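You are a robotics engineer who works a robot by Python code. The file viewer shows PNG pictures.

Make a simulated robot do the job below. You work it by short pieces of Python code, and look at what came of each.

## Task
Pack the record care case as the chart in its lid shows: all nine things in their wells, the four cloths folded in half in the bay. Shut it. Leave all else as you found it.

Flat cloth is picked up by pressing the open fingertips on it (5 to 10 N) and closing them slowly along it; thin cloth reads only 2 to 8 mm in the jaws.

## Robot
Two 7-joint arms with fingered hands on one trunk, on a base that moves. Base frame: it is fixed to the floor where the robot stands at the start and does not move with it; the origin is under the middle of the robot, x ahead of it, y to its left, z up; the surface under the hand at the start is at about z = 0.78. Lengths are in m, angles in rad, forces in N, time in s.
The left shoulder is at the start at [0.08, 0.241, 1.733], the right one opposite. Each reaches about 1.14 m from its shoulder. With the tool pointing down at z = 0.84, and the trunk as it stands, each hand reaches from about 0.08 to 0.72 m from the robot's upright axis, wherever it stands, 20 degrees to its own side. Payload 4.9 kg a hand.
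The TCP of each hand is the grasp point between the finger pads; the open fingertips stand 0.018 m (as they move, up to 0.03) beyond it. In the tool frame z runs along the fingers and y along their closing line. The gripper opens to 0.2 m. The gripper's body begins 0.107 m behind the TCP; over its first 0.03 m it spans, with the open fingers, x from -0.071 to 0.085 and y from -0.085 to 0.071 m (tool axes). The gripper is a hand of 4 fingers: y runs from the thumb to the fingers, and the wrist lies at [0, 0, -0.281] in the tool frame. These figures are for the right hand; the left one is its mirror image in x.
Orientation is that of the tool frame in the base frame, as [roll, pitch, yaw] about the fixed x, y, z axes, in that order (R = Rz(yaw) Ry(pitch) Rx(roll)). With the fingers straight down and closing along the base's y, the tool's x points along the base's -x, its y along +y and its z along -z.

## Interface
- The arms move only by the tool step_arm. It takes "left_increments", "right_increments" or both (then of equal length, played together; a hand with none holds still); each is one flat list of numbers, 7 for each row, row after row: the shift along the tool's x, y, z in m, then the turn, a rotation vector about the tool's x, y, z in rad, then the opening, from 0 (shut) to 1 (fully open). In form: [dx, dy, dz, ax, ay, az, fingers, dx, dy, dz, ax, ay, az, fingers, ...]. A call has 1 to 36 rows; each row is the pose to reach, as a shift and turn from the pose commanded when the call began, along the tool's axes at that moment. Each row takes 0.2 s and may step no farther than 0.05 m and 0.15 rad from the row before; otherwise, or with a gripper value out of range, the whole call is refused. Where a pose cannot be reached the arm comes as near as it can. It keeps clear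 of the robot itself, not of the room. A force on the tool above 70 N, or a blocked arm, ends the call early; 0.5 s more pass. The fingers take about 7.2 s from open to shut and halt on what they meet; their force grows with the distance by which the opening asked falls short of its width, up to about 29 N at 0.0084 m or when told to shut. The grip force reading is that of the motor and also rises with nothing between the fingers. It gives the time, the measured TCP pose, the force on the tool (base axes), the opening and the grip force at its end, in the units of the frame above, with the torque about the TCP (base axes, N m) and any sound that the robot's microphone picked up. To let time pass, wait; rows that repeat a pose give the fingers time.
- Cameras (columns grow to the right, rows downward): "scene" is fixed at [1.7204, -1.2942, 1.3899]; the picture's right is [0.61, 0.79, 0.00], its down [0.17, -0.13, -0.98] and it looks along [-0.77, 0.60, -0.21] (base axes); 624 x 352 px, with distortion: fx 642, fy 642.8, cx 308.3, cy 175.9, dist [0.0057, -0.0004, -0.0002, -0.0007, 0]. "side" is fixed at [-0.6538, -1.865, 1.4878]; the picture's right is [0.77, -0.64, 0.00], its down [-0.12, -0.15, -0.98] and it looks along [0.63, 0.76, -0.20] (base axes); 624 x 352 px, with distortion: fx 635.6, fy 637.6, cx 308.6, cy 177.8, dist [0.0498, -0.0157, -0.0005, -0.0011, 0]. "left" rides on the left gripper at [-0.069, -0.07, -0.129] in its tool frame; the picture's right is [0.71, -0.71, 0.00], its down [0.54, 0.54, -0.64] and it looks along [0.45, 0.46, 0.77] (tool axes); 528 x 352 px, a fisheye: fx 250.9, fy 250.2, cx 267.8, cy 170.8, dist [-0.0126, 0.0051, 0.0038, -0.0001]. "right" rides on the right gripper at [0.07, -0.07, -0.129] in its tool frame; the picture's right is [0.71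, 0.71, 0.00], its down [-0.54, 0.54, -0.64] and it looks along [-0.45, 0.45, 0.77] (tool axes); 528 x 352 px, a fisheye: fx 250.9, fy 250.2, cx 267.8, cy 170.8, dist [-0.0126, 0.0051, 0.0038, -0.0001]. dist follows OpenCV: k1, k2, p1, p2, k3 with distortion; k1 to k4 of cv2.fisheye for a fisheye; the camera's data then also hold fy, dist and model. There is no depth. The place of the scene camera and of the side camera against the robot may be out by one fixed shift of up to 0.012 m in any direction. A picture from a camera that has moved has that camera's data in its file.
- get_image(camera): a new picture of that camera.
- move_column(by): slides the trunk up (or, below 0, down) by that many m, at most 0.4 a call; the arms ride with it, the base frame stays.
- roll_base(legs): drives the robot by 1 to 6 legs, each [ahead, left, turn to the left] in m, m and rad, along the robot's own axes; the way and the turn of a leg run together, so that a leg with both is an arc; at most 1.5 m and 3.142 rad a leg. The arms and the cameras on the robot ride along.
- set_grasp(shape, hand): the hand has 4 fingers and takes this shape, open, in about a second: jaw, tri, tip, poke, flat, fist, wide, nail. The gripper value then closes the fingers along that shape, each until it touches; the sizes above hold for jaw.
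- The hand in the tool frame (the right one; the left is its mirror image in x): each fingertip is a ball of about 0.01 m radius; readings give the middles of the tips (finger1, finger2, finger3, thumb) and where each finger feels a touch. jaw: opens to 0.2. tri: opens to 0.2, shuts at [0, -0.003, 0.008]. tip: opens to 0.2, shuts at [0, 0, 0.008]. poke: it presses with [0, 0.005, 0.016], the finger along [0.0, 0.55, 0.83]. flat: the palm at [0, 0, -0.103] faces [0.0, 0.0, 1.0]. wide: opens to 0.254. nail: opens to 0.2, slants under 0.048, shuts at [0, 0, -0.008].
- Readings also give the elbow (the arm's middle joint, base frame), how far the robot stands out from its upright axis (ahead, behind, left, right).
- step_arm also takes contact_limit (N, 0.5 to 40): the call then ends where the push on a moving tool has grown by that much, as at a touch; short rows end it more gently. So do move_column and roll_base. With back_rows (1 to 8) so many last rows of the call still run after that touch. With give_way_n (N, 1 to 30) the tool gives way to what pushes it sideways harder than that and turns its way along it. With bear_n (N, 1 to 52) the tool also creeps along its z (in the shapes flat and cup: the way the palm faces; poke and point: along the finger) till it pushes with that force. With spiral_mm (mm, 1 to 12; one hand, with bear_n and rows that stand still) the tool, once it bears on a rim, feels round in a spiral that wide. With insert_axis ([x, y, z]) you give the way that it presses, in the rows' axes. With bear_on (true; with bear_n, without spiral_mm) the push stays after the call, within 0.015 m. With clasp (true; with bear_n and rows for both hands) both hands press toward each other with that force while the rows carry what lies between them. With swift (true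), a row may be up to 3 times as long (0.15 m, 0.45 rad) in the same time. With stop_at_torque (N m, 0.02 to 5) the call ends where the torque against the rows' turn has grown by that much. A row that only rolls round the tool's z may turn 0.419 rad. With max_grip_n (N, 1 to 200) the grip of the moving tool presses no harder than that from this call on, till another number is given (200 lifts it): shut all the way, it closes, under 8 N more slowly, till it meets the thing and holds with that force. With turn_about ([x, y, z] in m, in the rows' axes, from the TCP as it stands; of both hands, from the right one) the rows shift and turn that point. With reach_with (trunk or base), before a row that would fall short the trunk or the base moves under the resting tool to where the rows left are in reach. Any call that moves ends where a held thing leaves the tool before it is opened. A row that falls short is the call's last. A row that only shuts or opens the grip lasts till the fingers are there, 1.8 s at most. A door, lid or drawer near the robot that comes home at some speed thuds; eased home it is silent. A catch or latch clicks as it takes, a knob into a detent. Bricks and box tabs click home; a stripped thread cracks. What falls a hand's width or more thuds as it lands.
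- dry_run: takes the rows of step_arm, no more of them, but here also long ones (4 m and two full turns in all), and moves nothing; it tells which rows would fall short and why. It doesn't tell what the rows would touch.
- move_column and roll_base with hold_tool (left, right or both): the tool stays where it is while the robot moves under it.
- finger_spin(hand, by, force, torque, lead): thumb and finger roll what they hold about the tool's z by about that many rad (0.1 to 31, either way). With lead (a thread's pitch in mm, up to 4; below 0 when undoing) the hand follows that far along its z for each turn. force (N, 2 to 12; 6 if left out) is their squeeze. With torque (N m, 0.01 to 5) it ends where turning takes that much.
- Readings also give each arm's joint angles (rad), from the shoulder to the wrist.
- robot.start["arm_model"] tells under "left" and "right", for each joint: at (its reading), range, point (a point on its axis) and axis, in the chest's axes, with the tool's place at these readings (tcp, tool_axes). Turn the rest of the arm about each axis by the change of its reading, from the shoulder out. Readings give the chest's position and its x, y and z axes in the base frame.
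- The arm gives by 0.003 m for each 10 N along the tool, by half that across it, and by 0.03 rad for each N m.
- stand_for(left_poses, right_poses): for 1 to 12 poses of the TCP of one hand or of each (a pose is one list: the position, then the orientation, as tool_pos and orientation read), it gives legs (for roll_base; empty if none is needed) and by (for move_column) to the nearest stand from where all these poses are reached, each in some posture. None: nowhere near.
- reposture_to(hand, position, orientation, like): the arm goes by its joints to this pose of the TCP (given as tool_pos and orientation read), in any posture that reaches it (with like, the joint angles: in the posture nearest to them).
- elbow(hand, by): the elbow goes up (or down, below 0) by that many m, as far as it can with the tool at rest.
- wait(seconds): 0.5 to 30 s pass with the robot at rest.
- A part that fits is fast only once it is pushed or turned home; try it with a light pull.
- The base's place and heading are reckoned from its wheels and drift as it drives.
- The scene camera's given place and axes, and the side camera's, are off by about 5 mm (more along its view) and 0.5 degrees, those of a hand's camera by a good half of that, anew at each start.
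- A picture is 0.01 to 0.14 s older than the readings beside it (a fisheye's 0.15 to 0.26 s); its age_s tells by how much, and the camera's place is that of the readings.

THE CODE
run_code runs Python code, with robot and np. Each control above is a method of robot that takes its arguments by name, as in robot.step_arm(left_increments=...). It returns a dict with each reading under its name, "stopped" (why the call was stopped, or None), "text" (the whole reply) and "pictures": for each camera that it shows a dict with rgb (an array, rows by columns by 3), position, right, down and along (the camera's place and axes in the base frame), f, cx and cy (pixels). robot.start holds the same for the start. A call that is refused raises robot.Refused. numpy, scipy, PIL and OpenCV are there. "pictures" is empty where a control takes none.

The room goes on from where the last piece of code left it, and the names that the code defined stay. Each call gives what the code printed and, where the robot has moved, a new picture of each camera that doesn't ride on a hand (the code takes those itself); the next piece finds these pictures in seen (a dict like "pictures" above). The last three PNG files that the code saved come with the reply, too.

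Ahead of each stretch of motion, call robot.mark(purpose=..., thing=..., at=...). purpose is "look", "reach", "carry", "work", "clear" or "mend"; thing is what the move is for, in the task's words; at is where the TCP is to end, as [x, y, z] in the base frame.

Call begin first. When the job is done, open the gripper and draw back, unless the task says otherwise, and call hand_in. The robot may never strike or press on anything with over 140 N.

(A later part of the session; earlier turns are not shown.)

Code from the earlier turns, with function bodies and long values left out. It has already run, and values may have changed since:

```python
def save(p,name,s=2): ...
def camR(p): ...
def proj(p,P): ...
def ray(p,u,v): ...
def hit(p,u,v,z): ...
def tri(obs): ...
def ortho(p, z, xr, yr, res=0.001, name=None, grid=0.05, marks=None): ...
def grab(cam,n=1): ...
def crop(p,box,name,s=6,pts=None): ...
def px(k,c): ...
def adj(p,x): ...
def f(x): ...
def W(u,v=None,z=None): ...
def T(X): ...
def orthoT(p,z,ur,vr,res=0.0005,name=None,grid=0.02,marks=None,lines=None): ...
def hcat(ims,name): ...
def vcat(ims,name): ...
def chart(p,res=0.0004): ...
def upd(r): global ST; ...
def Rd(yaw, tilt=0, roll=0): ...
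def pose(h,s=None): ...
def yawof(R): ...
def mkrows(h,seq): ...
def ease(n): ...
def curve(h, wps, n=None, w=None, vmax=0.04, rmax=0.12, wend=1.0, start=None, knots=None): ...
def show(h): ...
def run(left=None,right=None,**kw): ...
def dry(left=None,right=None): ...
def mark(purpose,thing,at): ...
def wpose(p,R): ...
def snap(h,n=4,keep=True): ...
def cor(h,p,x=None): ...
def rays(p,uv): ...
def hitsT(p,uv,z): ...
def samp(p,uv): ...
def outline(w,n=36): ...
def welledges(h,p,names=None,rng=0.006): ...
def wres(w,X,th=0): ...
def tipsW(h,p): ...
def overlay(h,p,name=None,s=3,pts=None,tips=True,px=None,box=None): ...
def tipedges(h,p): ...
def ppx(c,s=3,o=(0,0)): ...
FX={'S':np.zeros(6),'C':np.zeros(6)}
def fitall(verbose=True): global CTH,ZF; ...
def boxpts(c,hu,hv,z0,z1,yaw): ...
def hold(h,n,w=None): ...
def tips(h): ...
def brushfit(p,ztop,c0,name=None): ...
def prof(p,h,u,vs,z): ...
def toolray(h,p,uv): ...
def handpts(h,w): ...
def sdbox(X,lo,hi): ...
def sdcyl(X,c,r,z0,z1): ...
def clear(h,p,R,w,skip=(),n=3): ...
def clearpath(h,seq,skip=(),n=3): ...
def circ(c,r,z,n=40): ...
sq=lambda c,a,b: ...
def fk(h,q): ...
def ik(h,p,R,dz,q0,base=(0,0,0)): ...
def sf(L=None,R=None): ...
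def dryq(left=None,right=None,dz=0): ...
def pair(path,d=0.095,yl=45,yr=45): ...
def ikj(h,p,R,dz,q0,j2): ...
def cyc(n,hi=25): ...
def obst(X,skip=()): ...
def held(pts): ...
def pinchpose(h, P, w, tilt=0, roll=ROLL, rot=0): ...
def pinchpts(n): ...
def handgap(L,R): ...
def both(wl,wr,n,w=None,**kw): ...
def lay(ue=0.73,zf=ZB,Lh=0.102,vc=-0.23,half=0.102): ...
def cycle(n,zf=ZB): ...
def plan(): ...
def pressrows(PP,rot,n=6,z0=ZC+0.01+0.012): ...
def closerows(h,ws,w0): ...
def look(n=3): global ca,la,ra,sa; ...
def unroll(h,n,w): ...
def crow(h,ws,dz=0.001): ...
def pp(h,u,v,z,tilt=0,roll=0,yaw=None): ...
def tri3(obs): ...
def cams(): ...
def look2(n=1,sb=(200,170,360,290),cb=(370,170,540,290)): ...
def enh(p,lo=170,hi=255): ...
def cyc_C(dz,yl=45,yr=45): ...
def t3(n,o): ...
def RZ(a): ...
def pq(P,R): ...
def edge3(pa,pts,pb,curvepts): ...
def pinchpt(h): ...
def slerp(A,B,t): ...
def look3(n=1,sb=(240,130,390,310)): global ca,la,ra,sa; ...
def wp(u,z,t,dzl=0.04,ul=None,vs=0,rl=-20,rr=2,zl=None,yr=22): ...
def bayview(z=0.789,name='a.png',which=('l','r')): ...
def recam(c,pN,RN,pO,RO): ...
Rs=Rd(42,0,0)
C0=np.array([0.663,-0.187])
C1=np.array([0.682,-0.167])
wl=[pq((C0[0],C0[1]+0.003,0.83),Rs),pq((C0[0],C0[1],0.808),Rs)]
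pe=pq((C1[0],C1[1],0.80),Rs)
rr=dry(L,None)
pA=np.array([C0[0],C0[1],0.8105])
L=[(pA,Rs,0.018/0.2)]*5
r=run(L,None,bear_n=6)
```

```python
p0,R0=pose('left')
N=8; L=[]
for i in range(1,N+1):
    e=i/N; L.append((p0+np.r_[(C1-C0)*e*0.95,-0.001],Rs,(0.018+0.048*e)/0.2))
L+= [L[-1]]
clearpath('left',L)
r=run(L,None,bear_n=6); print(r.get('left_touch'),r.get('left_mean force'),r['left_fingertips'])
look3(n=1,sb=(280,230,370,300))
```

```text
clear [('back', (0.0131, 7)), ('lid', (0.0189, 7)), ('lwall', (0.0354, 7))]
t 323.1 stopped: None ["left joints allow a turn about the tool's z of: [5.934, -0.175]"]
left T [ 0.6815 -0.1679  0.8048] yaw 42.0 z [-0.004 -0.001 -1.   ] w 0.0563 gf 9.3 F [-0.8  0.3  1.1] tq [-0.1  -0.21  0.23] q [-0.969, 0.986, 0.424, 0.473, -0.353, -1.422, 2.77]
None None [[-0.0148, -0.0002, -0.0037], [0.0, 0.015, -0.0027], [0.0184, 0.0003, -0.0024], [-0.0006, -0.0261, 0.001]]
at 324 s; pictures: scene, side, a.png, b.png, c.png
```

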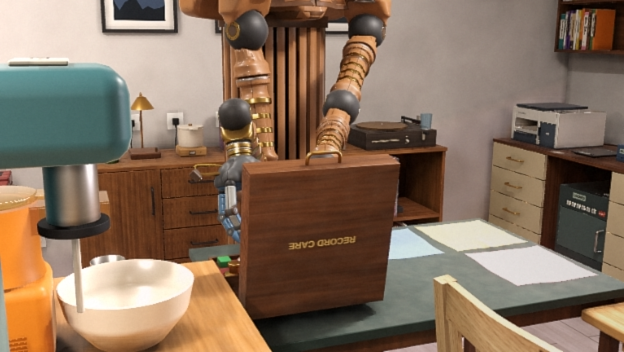

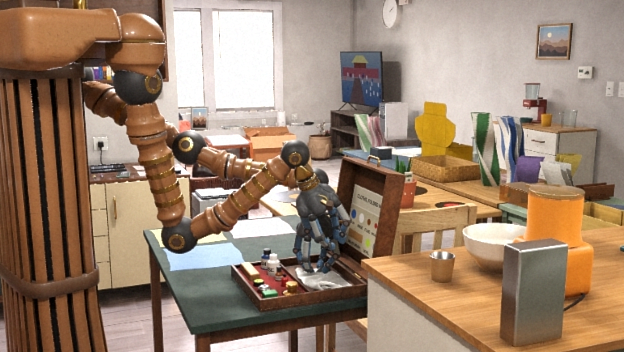

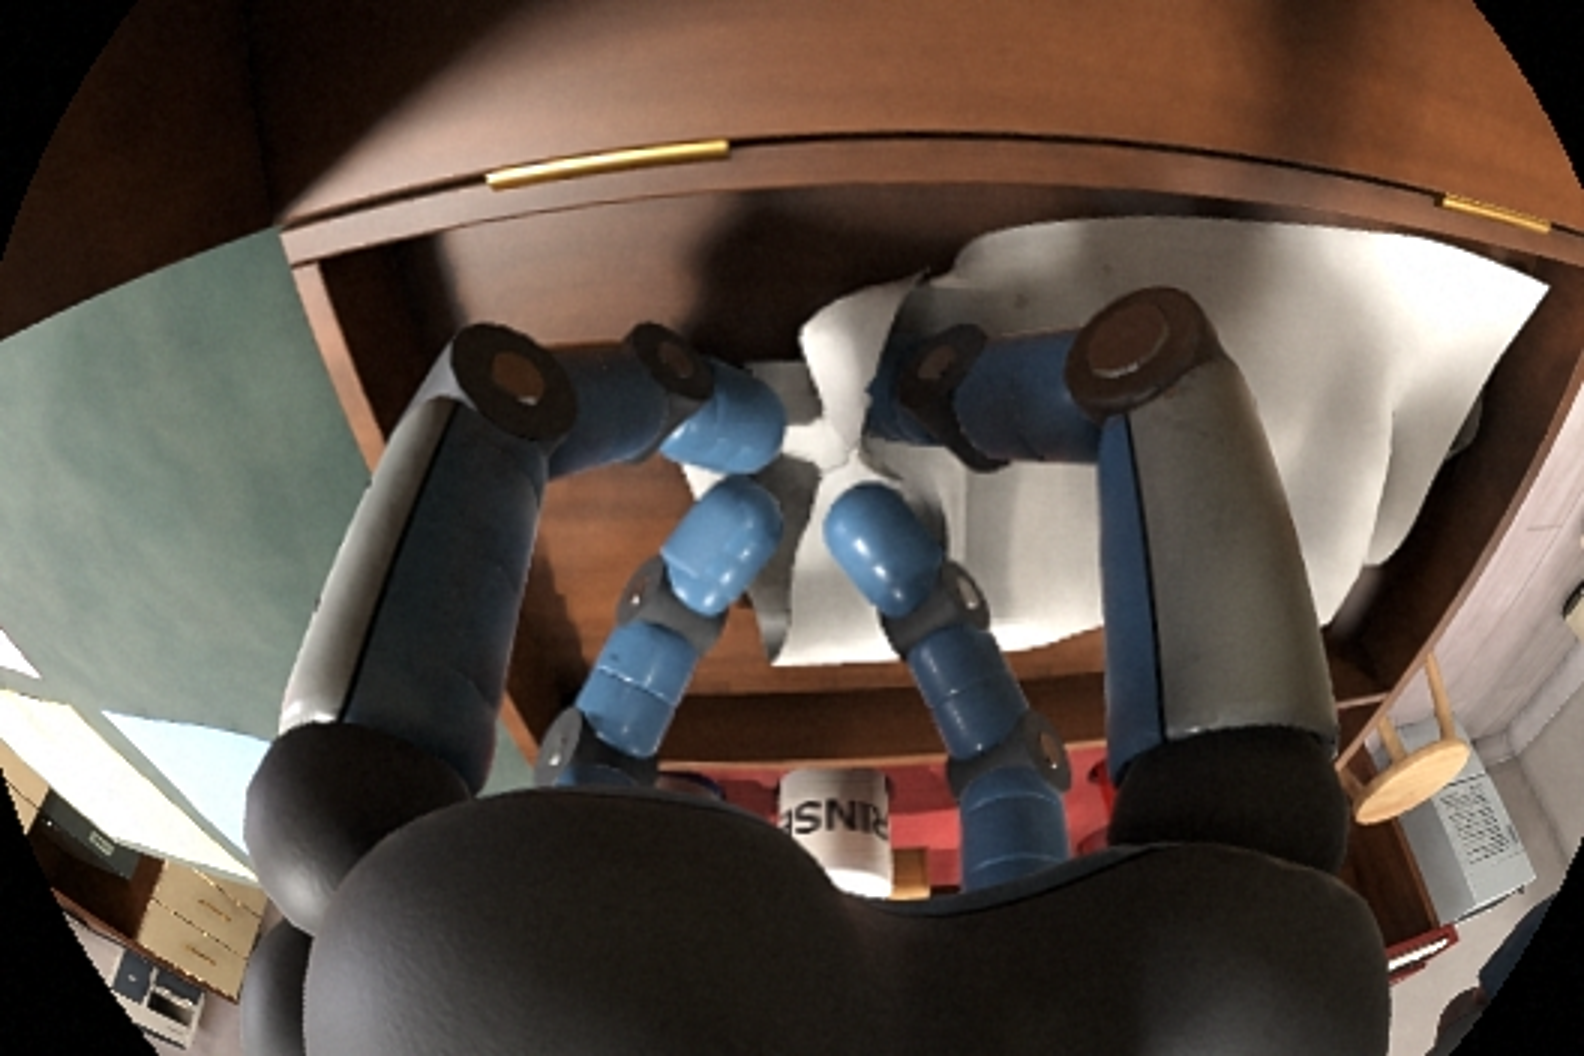

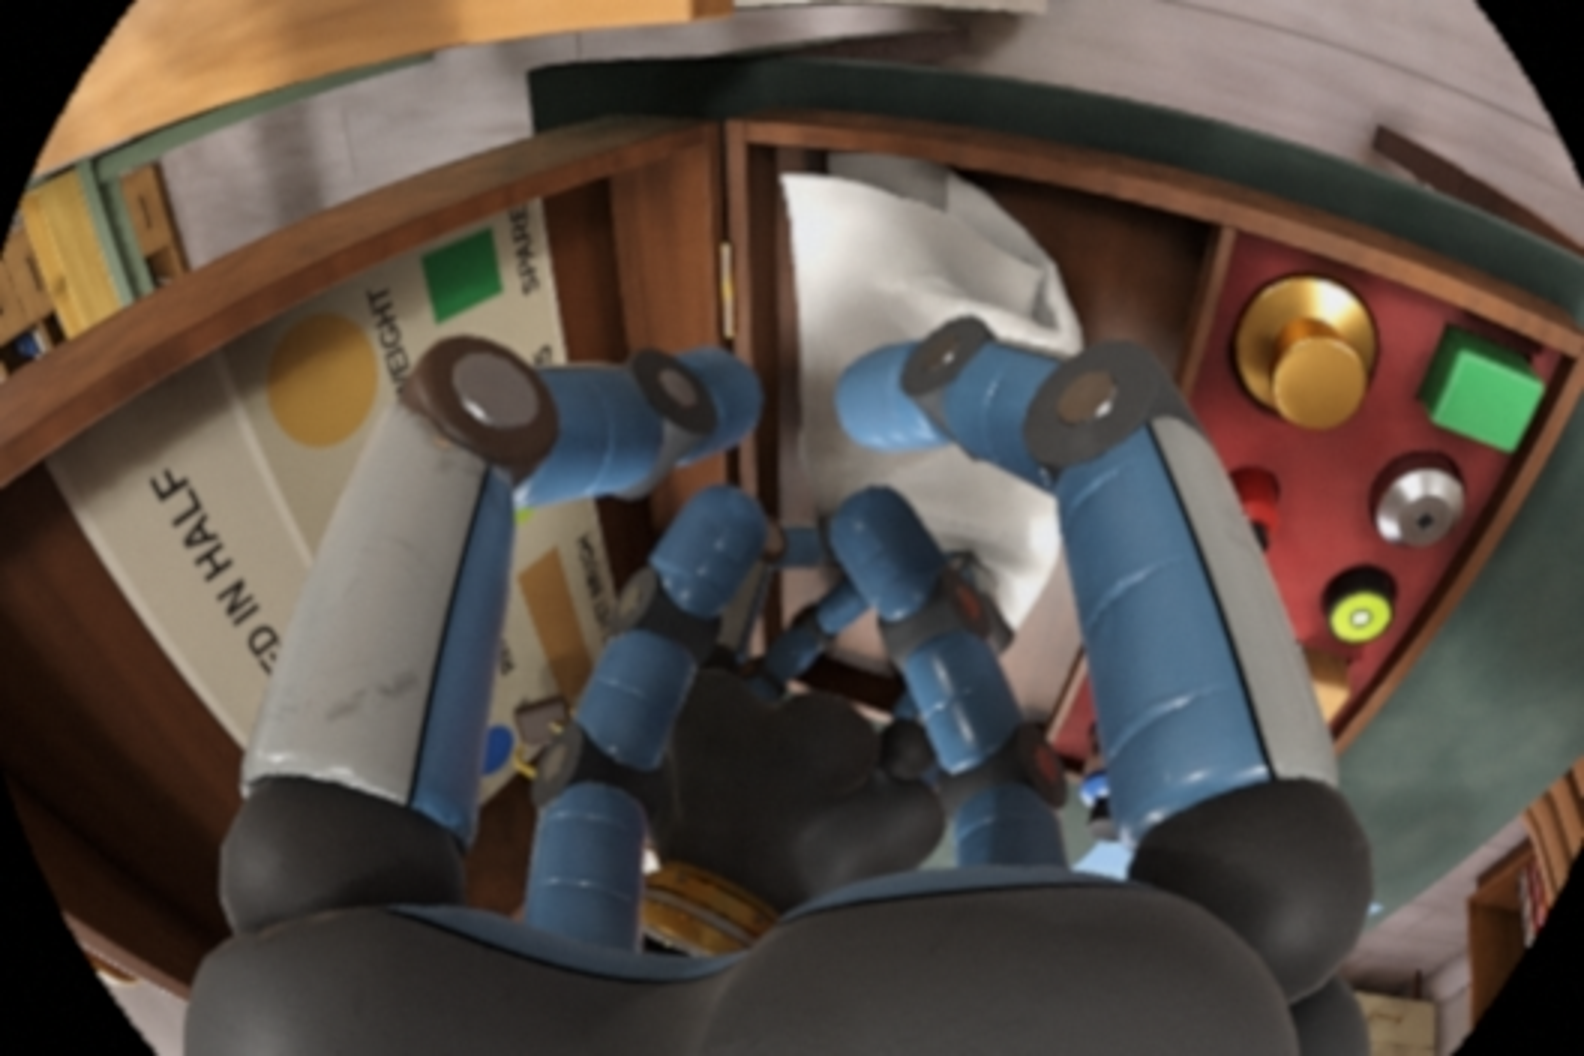

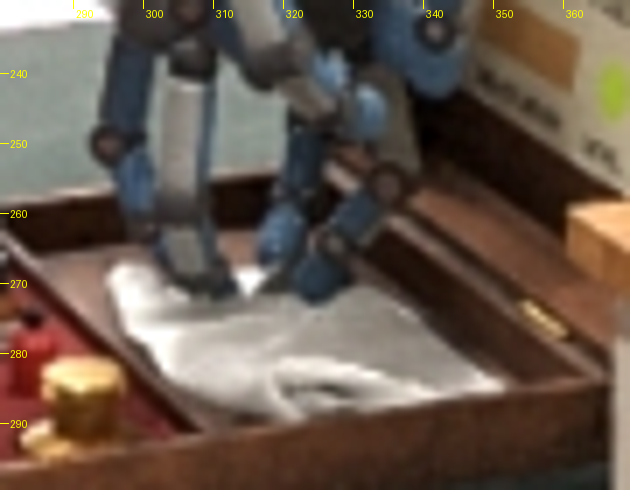

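```python
p0,R0=pose('left')
L=curve('left',[(p0+[0,0.002,0.02],Rs),pq((0.675,-0.15,0.86),Rd(30,5,-6))],n=6,w=0.075,wend=0.6)
clearpath('left',L)
mark('mend','white cloth',L[-1][0])
r=run(L,None); r=upd(robot.wait(seconds=0.5)); look3(n=2,sb=(280,230,370,300)); crop(la,(190,40,400,220),'b.png',7)
```

```text
clear [('back', (0.014, 0)), ('lid', (0.0201, 0)), ('lwall', (0.0363, 0))]
t 326.4 stopped: None ["left joints allow a turn about the tool's z of: [5.934, -0.698]"]
left T [ 0.6738 -0.1492  0.8676] yaw 30.0 z [ 0.09  -0.101 -0.991] w 0.0745 gf 0.1 F [-0.5 -0.7  0.7] tq [0.23 0.06 0.17] q [-1.056, 0.768, 0.431, 1.054, -0.237, -1.641, 2.463]
at 327 s; pictures: scene, side, a.png, c.png, b.png
```

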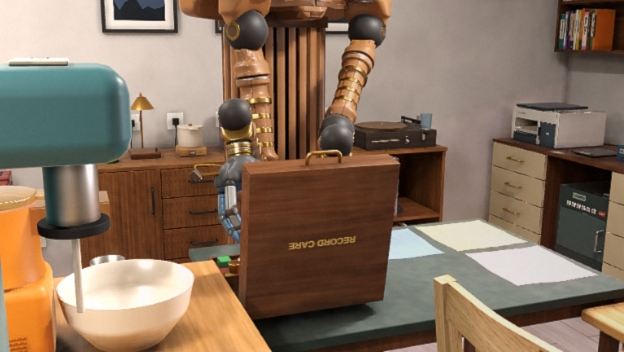

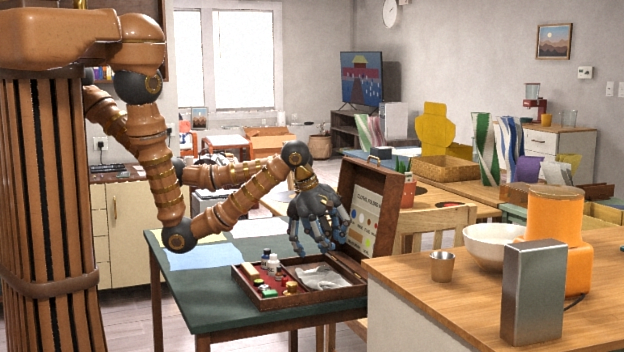

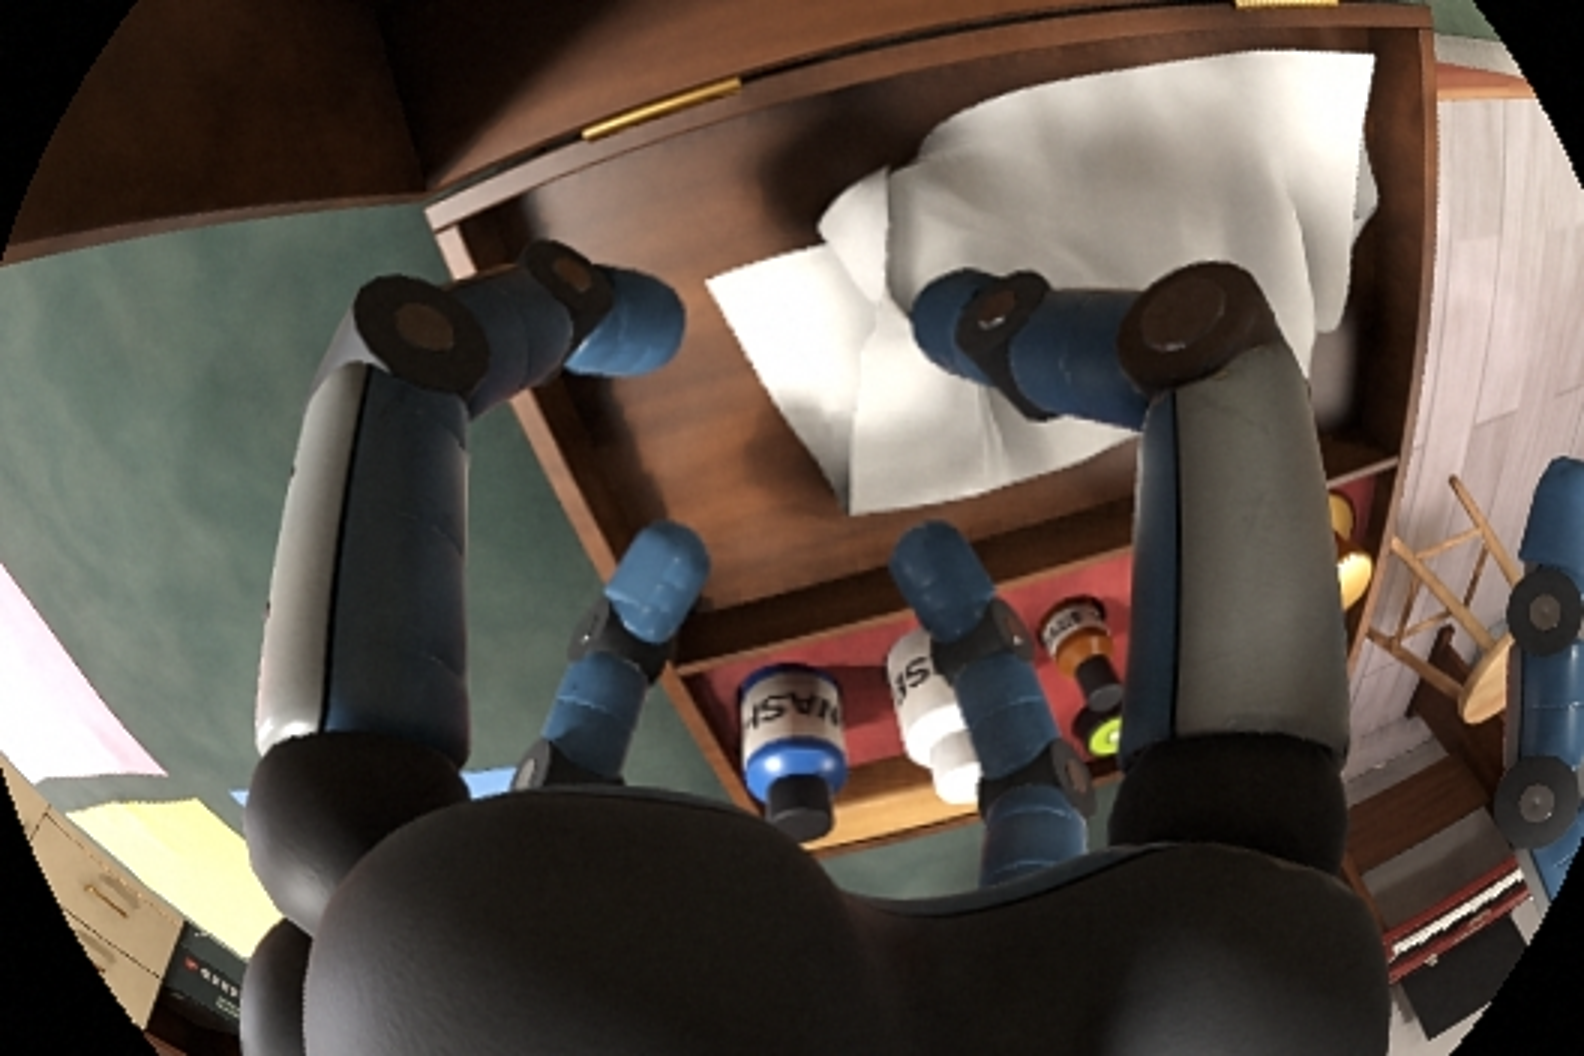

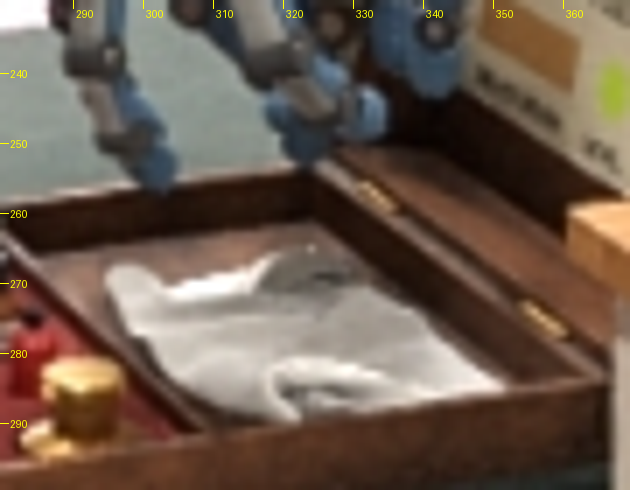

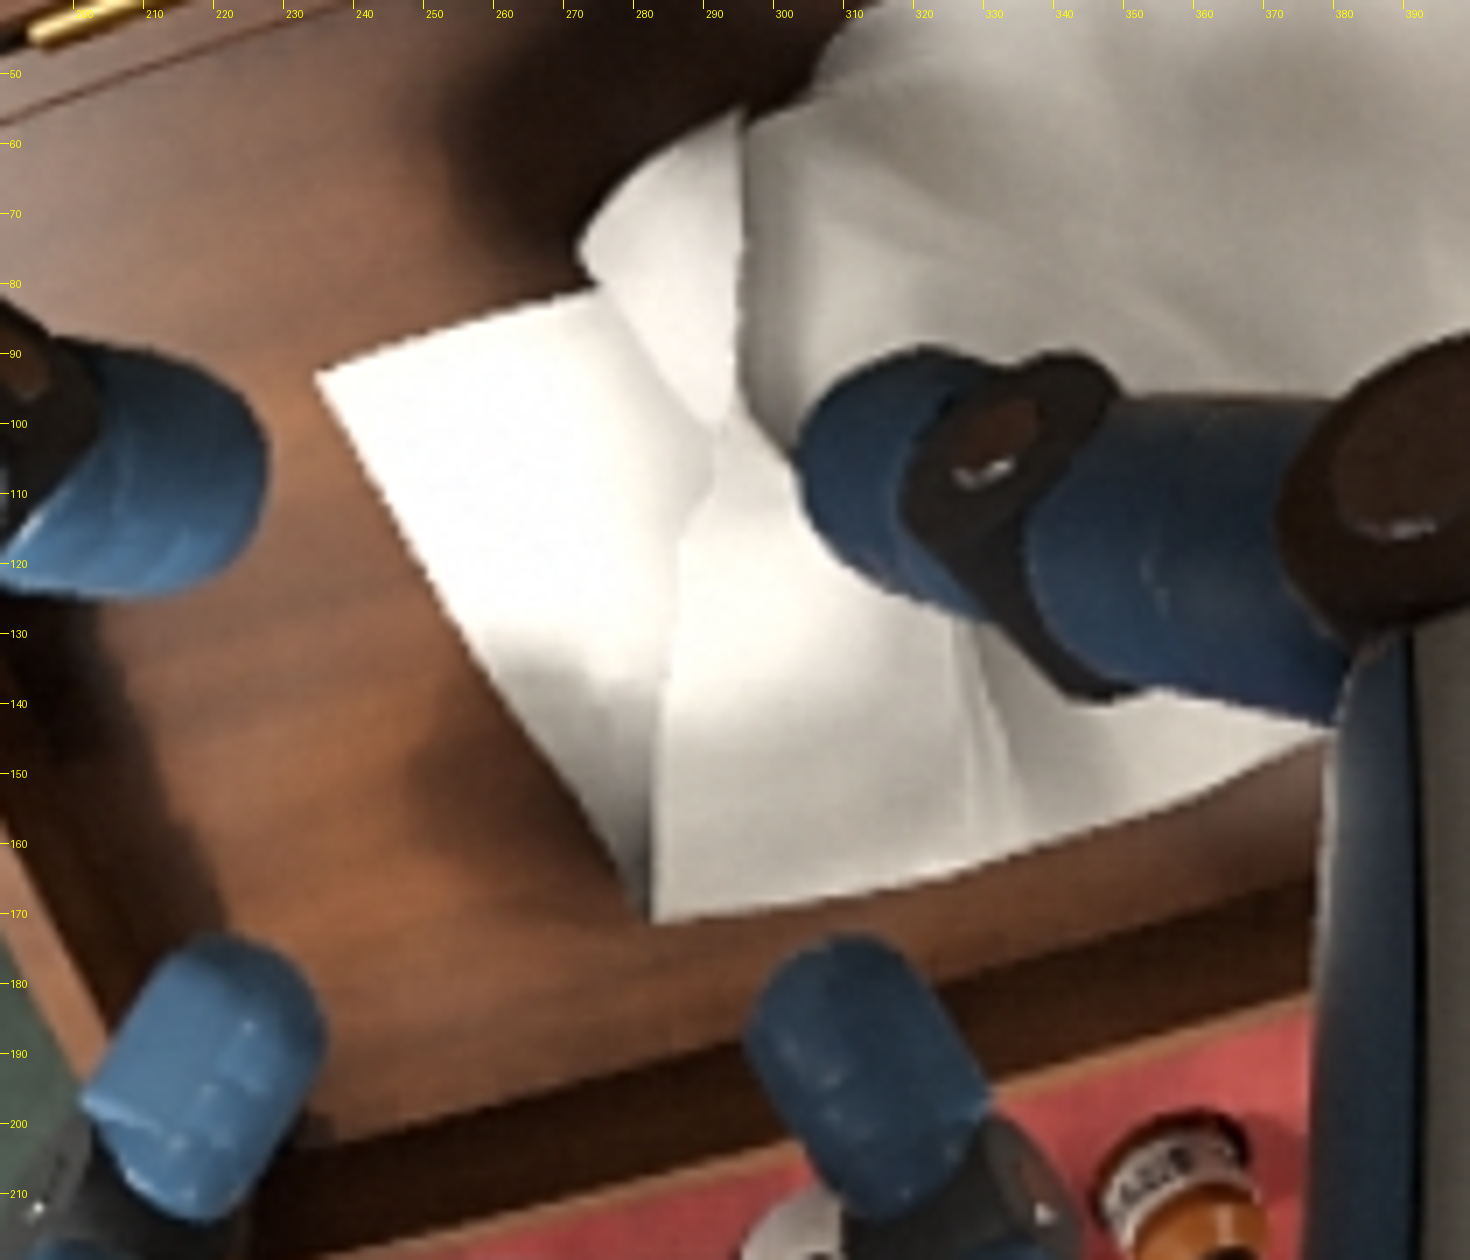

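```python
cl=cor('left',la); cs=adj(sa,FX['S'])
print('tip',tri3([(cl,(295.5,54.5)),(cs,(324,265))]))
print('tip2',tri3([(cl,(295.5,54.5)),(cs,(331,269))]))
print('root',tri3([(cl,(293,100)),(cs,(316,271))]))
for z in (0.795,0.805,0.815):
    X=hitsT(cl,[(295.5,54.5),(272,75),(293,100),(283,171),(306,52)],z); print(z,X.round(3).tolist(),proj(cs,W(X)).round(1).tolist())
sa=grab('side',5); ra=snap('right',3,keep=False)
crop(sa,(290,255,355,295),'c.png',18)
crop(ra,(255,130,365,225),'b.png',10)
bayview(0.795,which=('l',))
```

```text
tip (array([ 0.715 , -0.188 ,  0.8093]), [0.0108, 0.0108])
tip2 (array([ 0.7241, -0.1944,  0.7978]), [0.0011, 0.0011])
root (array([ 0.6799, -0.1819,  0.792 ]), [0.0018, 0.0018])
0.795 [[0.723, -0.194, 0.795], [0.71, -0.17, 0.795], [0.683, -0.182, 0.795], [0.611, -0.155, 0.795], [0.723, -0.204, 0.795]] [[330.4, 270.5], [323.9, 268.6], [317.4, 270.8], [293.5, 270.9], [331.5, 271.4]]
0.805 [[0.724, -0.193, 0.805], [0.712, -0.17, 0.805], [0.686, -0.181, 0.805], [0.618, -0.155, 0.805], [0.724, -0.202, 0.805]] [[330.7, 267.3], [324.5, 265.5], [318.3, 267.6], [295.5, 267.7], [331.8, 268.1]]
0.815 [[0.726, -0.191, 0.815], [0.715, -0.17, 0.815], [0.69, -0.181, 0.815], [0.625, -0.156, 0.815], [0.726, -0.2, 0.815]] [[331.0, 264.1], [325.1, 262.4], [319.2, 264.4], [297.6, 264.5], [332.0, 264.9]]
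at 327 s; pictures: c.png, b.png, a.png
```

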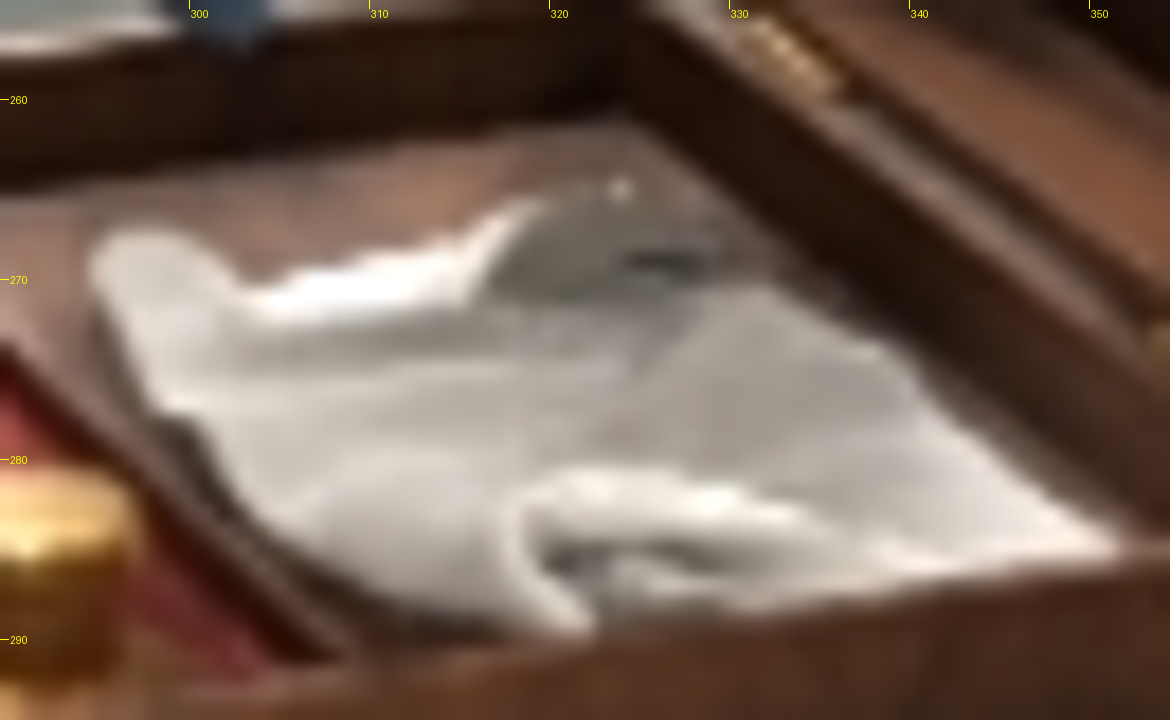

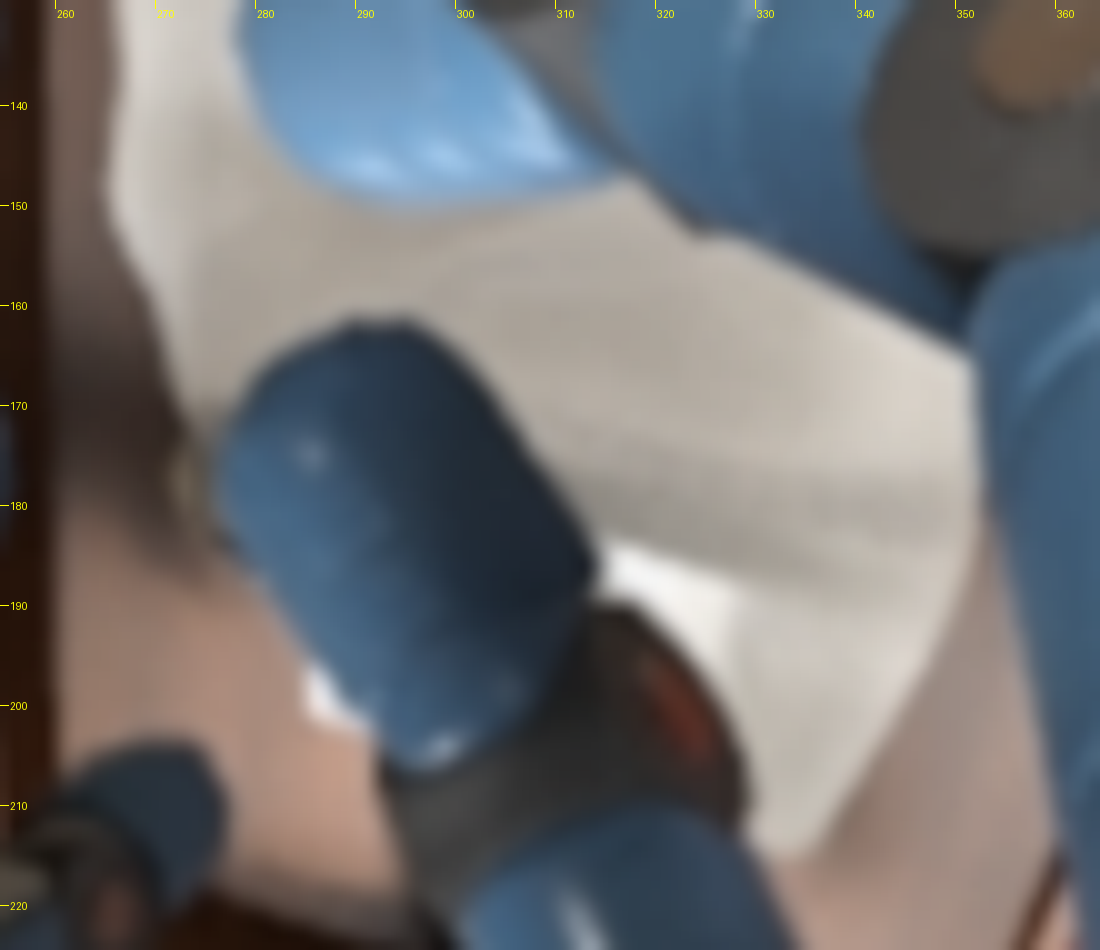

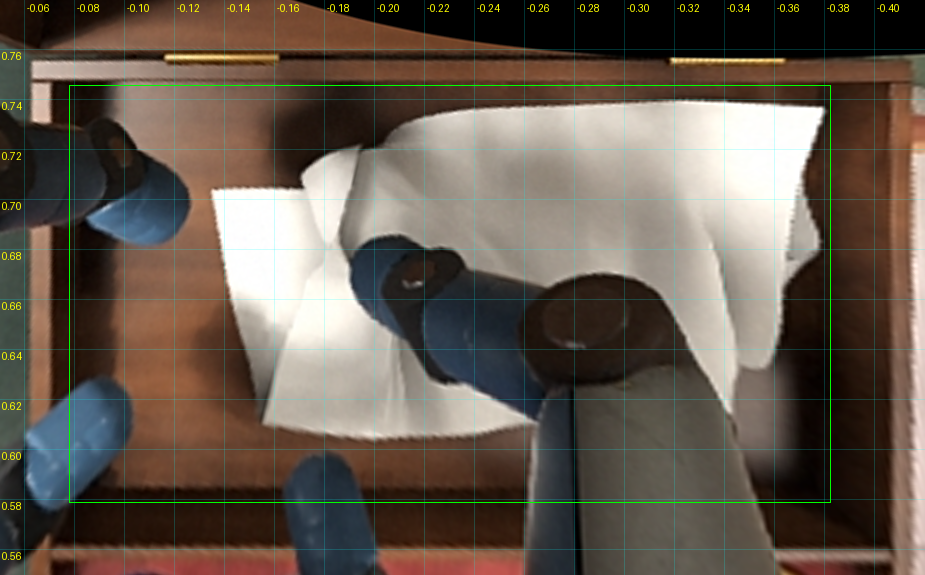

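```python
Rw=Rd(30,10,-10)
wl=[pq((0.703,-0.175,0.845),Rw),pq((0.712,-0.190,0.825),Rw)]
L=curve('left',wl,n=8,w=0.0,wend=0.5)+[None]*0
L+= [L[-1]]*3
W2=[pq((0.712,-0.191,0.803),Rw),pq((0.711,-0.16,0.8025),Rw),pq((0.709,-0.135,0.8025),Rw)]
for p,R_ in W2: print(clear('left',p,R_,0.0,n=3),handgap([(p,R_,0)],hold('right',1)))
print(dryq(wl+W2,None)); clearpath('left',L)
mark('mend','white cloth',wl[-1][0])
r=run(L,None); r=upd(robot.wait(seconds=0.5)); print(tips('left').round(4)); look3(n=1,sb=(280,230,370,300))
```

```text
[('back', 0.0046), ('lid', 0.0094), ('lwall', 0.0459)] (0.0646, 0)
[('back', 0.0051), ('lid', 0.01), ('lwall', 0.0209)] (0.0916, 0)
[('lwall', 0.0063), ('back', 0.0068), ('lid', 0.0084)] (0.1141, 0)
every row is in reach
clear [('back', (0.0167, 7)), ('lid', (0.0216, 7)), ('lwall', (0.0488, 0))]
t 329.6 stopped: None ["left joints allow a turn about the tool's z of: [5.934, -0.698]"]
left T [ 0.7112 -0.1886  0.8323] yaw 29.7 z [ 0.172 -0.173 -0.97 ] w 0.0 gf 18.3 F [0.6 0.4 0. ] tq [0.07 0.19 0.14] q [-1.026, 0.833, 0.429, 0.829, -0.218, -1.382, 2.473]
tips [[-0.0103, -0.0014, 0.0129], [-0.0014, 0.0078, 0.0121], [0.009, -0.0006, 0.0123], [0.0001, -0.0096, 0.0111]]
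[[ 0.723  -0.1869  0.8208]
 [ 0.7108 -0.1833  0.8188]
 [ 0.7058 -0.1957  0.8199]
 [ 0.7175 -0.1987  0.8238]]
at 333 s; pictures: scene, side, a.png, b.png, c.png
```

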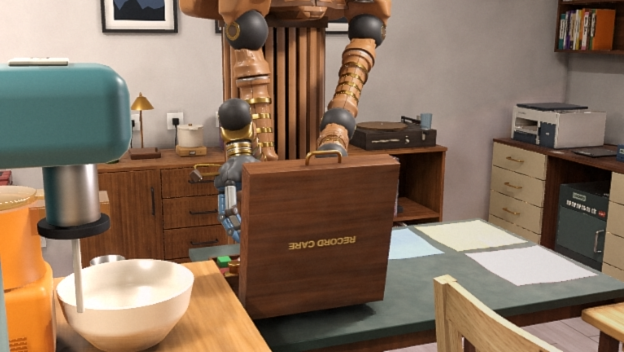

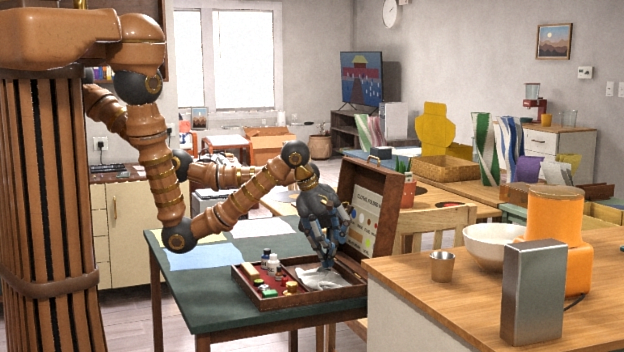

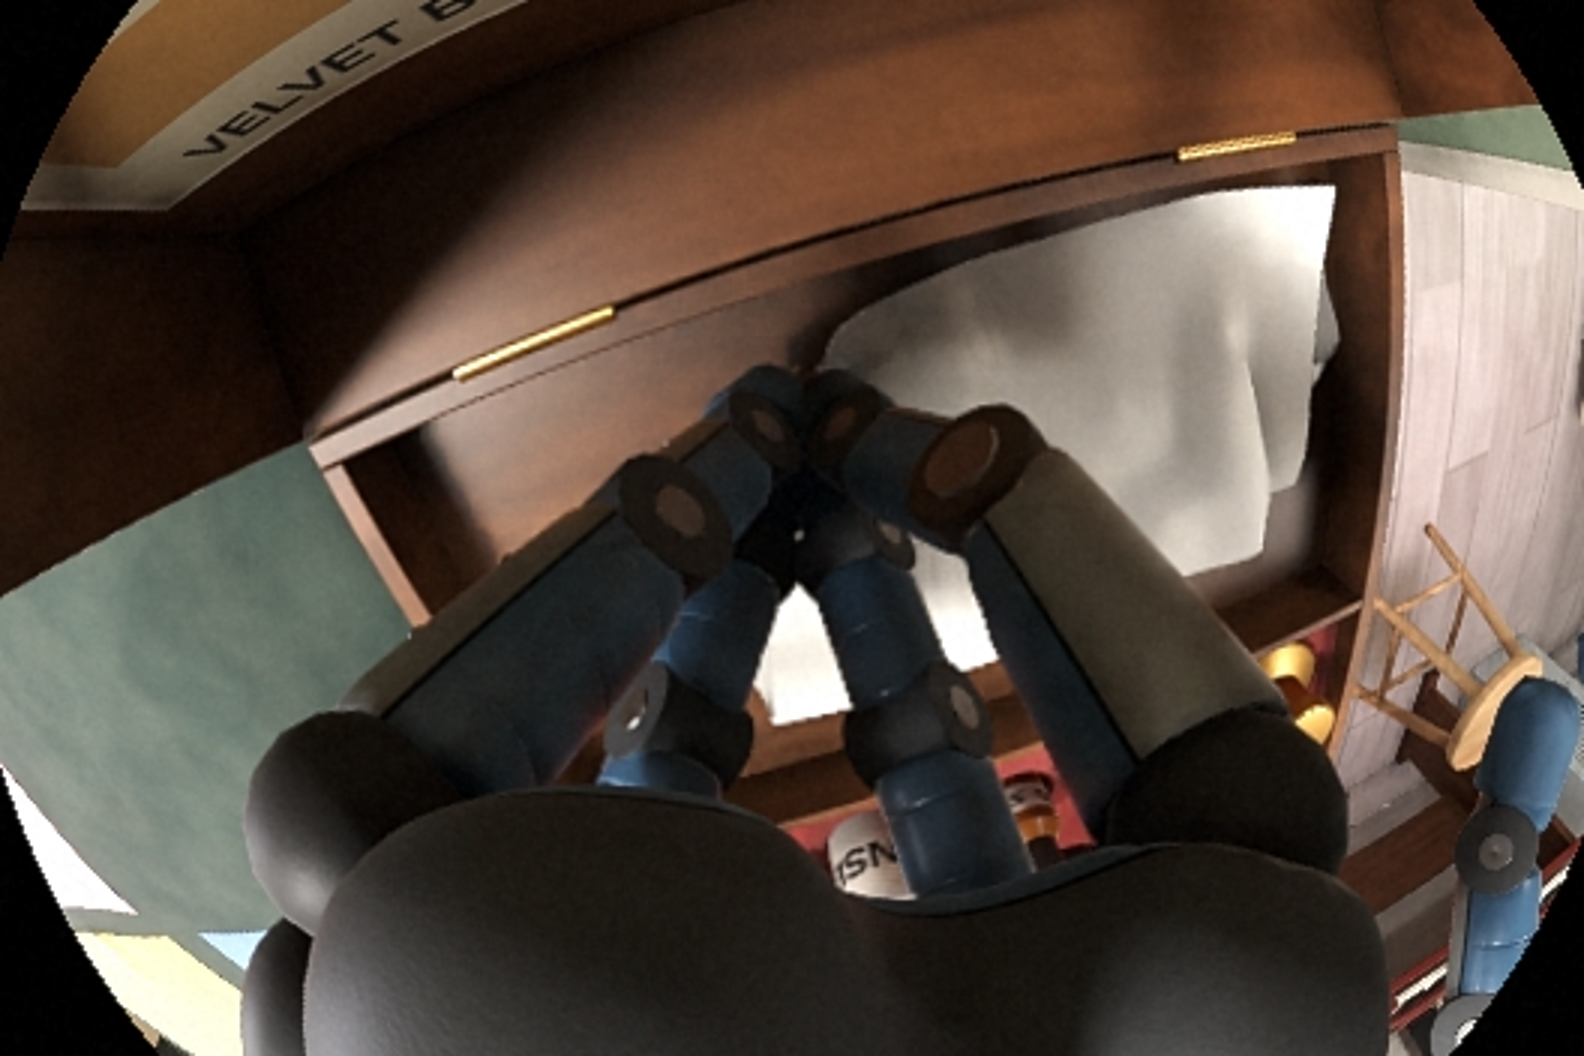

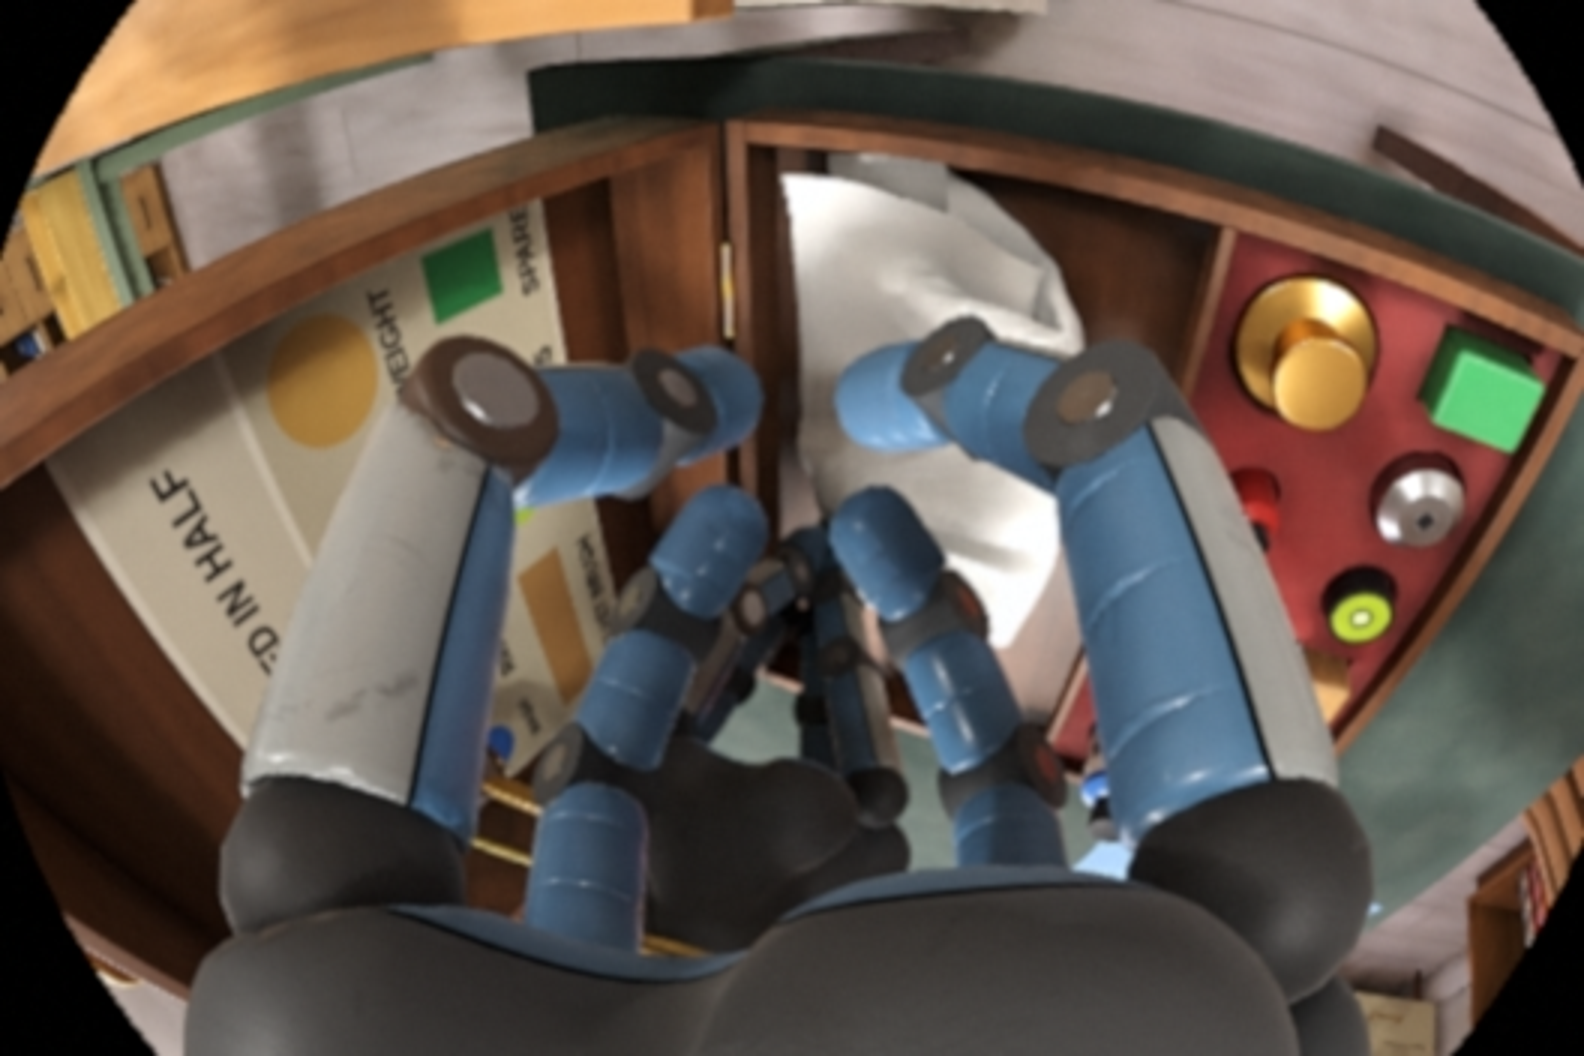

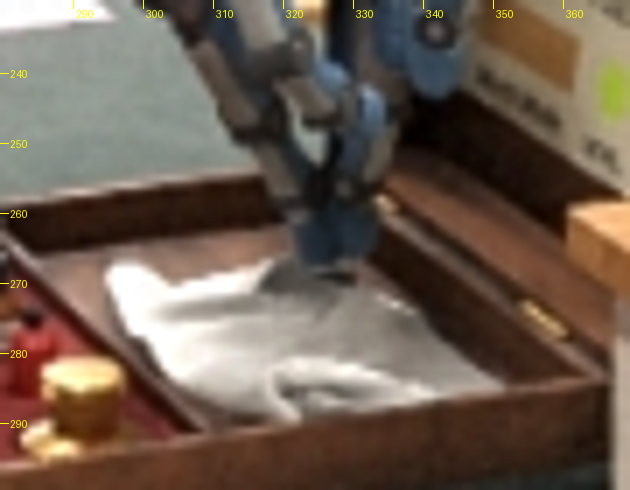

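```python
p0,R0=pose('left')
L=[(p0+[0.001,-0.001,-0.008],R0,0),(p0+[0.001,-0.002,-0.015],R0,0),(p0+[0.001,-0.002,-0.0185],R0,0),(p0+[0.001,-0.002,-0.0185],R0,0)]
mark('mend','white cloth',p0+[0,0.053,-0.018])
r=run(L,None); print(tips('left').round(4))
p1,_=pose('left')
if r['left_contact_force'][2]<12:
    zc=p0[2]-0.0185-(0.001 if r['left_contact_force'][2]<2.5 else 0)
    L=[(np.array([p1[0]-0.002*e,p1[1]+0.054*e,zc]),R0,0) for e in np.clip(ease(8),0,1)]
    r=run(L,None); print(tips('left').round(4))
    L=curve('left',[(pose('left')[0]+[-0.003,0.002,0.02],R0),pq((0.675,-0.13,0.865),Rd(30,5,-6))],n=6,w=0.06)
    clearpath('left',L)
    r=run(L,None); r=upd(robot.wait(seconds=0.5)); look3(n=2,sb=(280,230,370,300)); bayview(0.795,name='b.png',which=('l',))
```

```text
t 335.0 stopped: None ["left joints allow a turn about the tool's z of: [5.76, -0.524]"]
left T [ 0.7124 -0.1914  0.8171] yaw 29.7 z [ 0.173 -0.173 -0.97 ] w 0.0 gf 20.1 F [1.  0.8 5.8] tq [-0.04  0.22  0.09] q [-1.016, 0.843, 0.426, 0.768, -0.22, -1.33, 2.48]
tips [[-0.0103, -0.0014, 0.0129], [-0.0014, 0.0078, 0.0121], [0.009, -0.0006, 0.0123], [0.0001, -0.0096, 0.0111]]
[[ 0.7242 -0.1898  0.8056]
 [ 0.7121 -0.1862  0.8036]
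 [ 0.707  -0.1985  0.8047]
 [ 0.7187 -0.2016  0.8086]]
t 337.0 stopped: None ["left joints allow a turn about the tool's z of: [5.76, -0.698]"]
left T [ 0.7108 -0.1384  0.8137] yaw 29.7 z [ 0.173 -0.178 -0.969] w 0.0 gf 19.6 F [ 0.6 -3.6  4.7] tq [ 0.03 -0.18  0.07] q [-0.998, 0.747, 0.445, 0.942, -0.183, -1.408, 2.403]
tips [[-0.0096, -0.002, 0.0135], [0.0002, 0.0073, 0.0127], [0.009, -0.0006, 0.0123], [0.0001, -0.0096, 0.0111]]
[[ 0.7224 -0.1378  0.8017]
 [ 0.7094 -0.1346  0.7996]
 [ 0.7054 -0.1456  0.8014]
 [ 0.7171 -0.1486  0.8052]]
clear [('back', (0.0081, 0)), ('lid', (0.0082, 1)), ('lwall', (0.0155, 0))]
t 338.7 stopped: None ["left joints allow a turn about the tool's z of: [5.934, -0.698]"]
left T [ 0.6732 -0.1278  0.8703] yaw 29.5 z [ 0.088 -0.102 -0.991] w 0.0441 gf 0.1 F [-0.3 -1.3  0.7] tq [ 0.43 -0.06  0.1 ] q [-1.04, 0.74, 0.431, 1.112, -0.223, -1.674, 2.428]
at 339 s; pictures: scene, side, a.png, c.png, b.png
```

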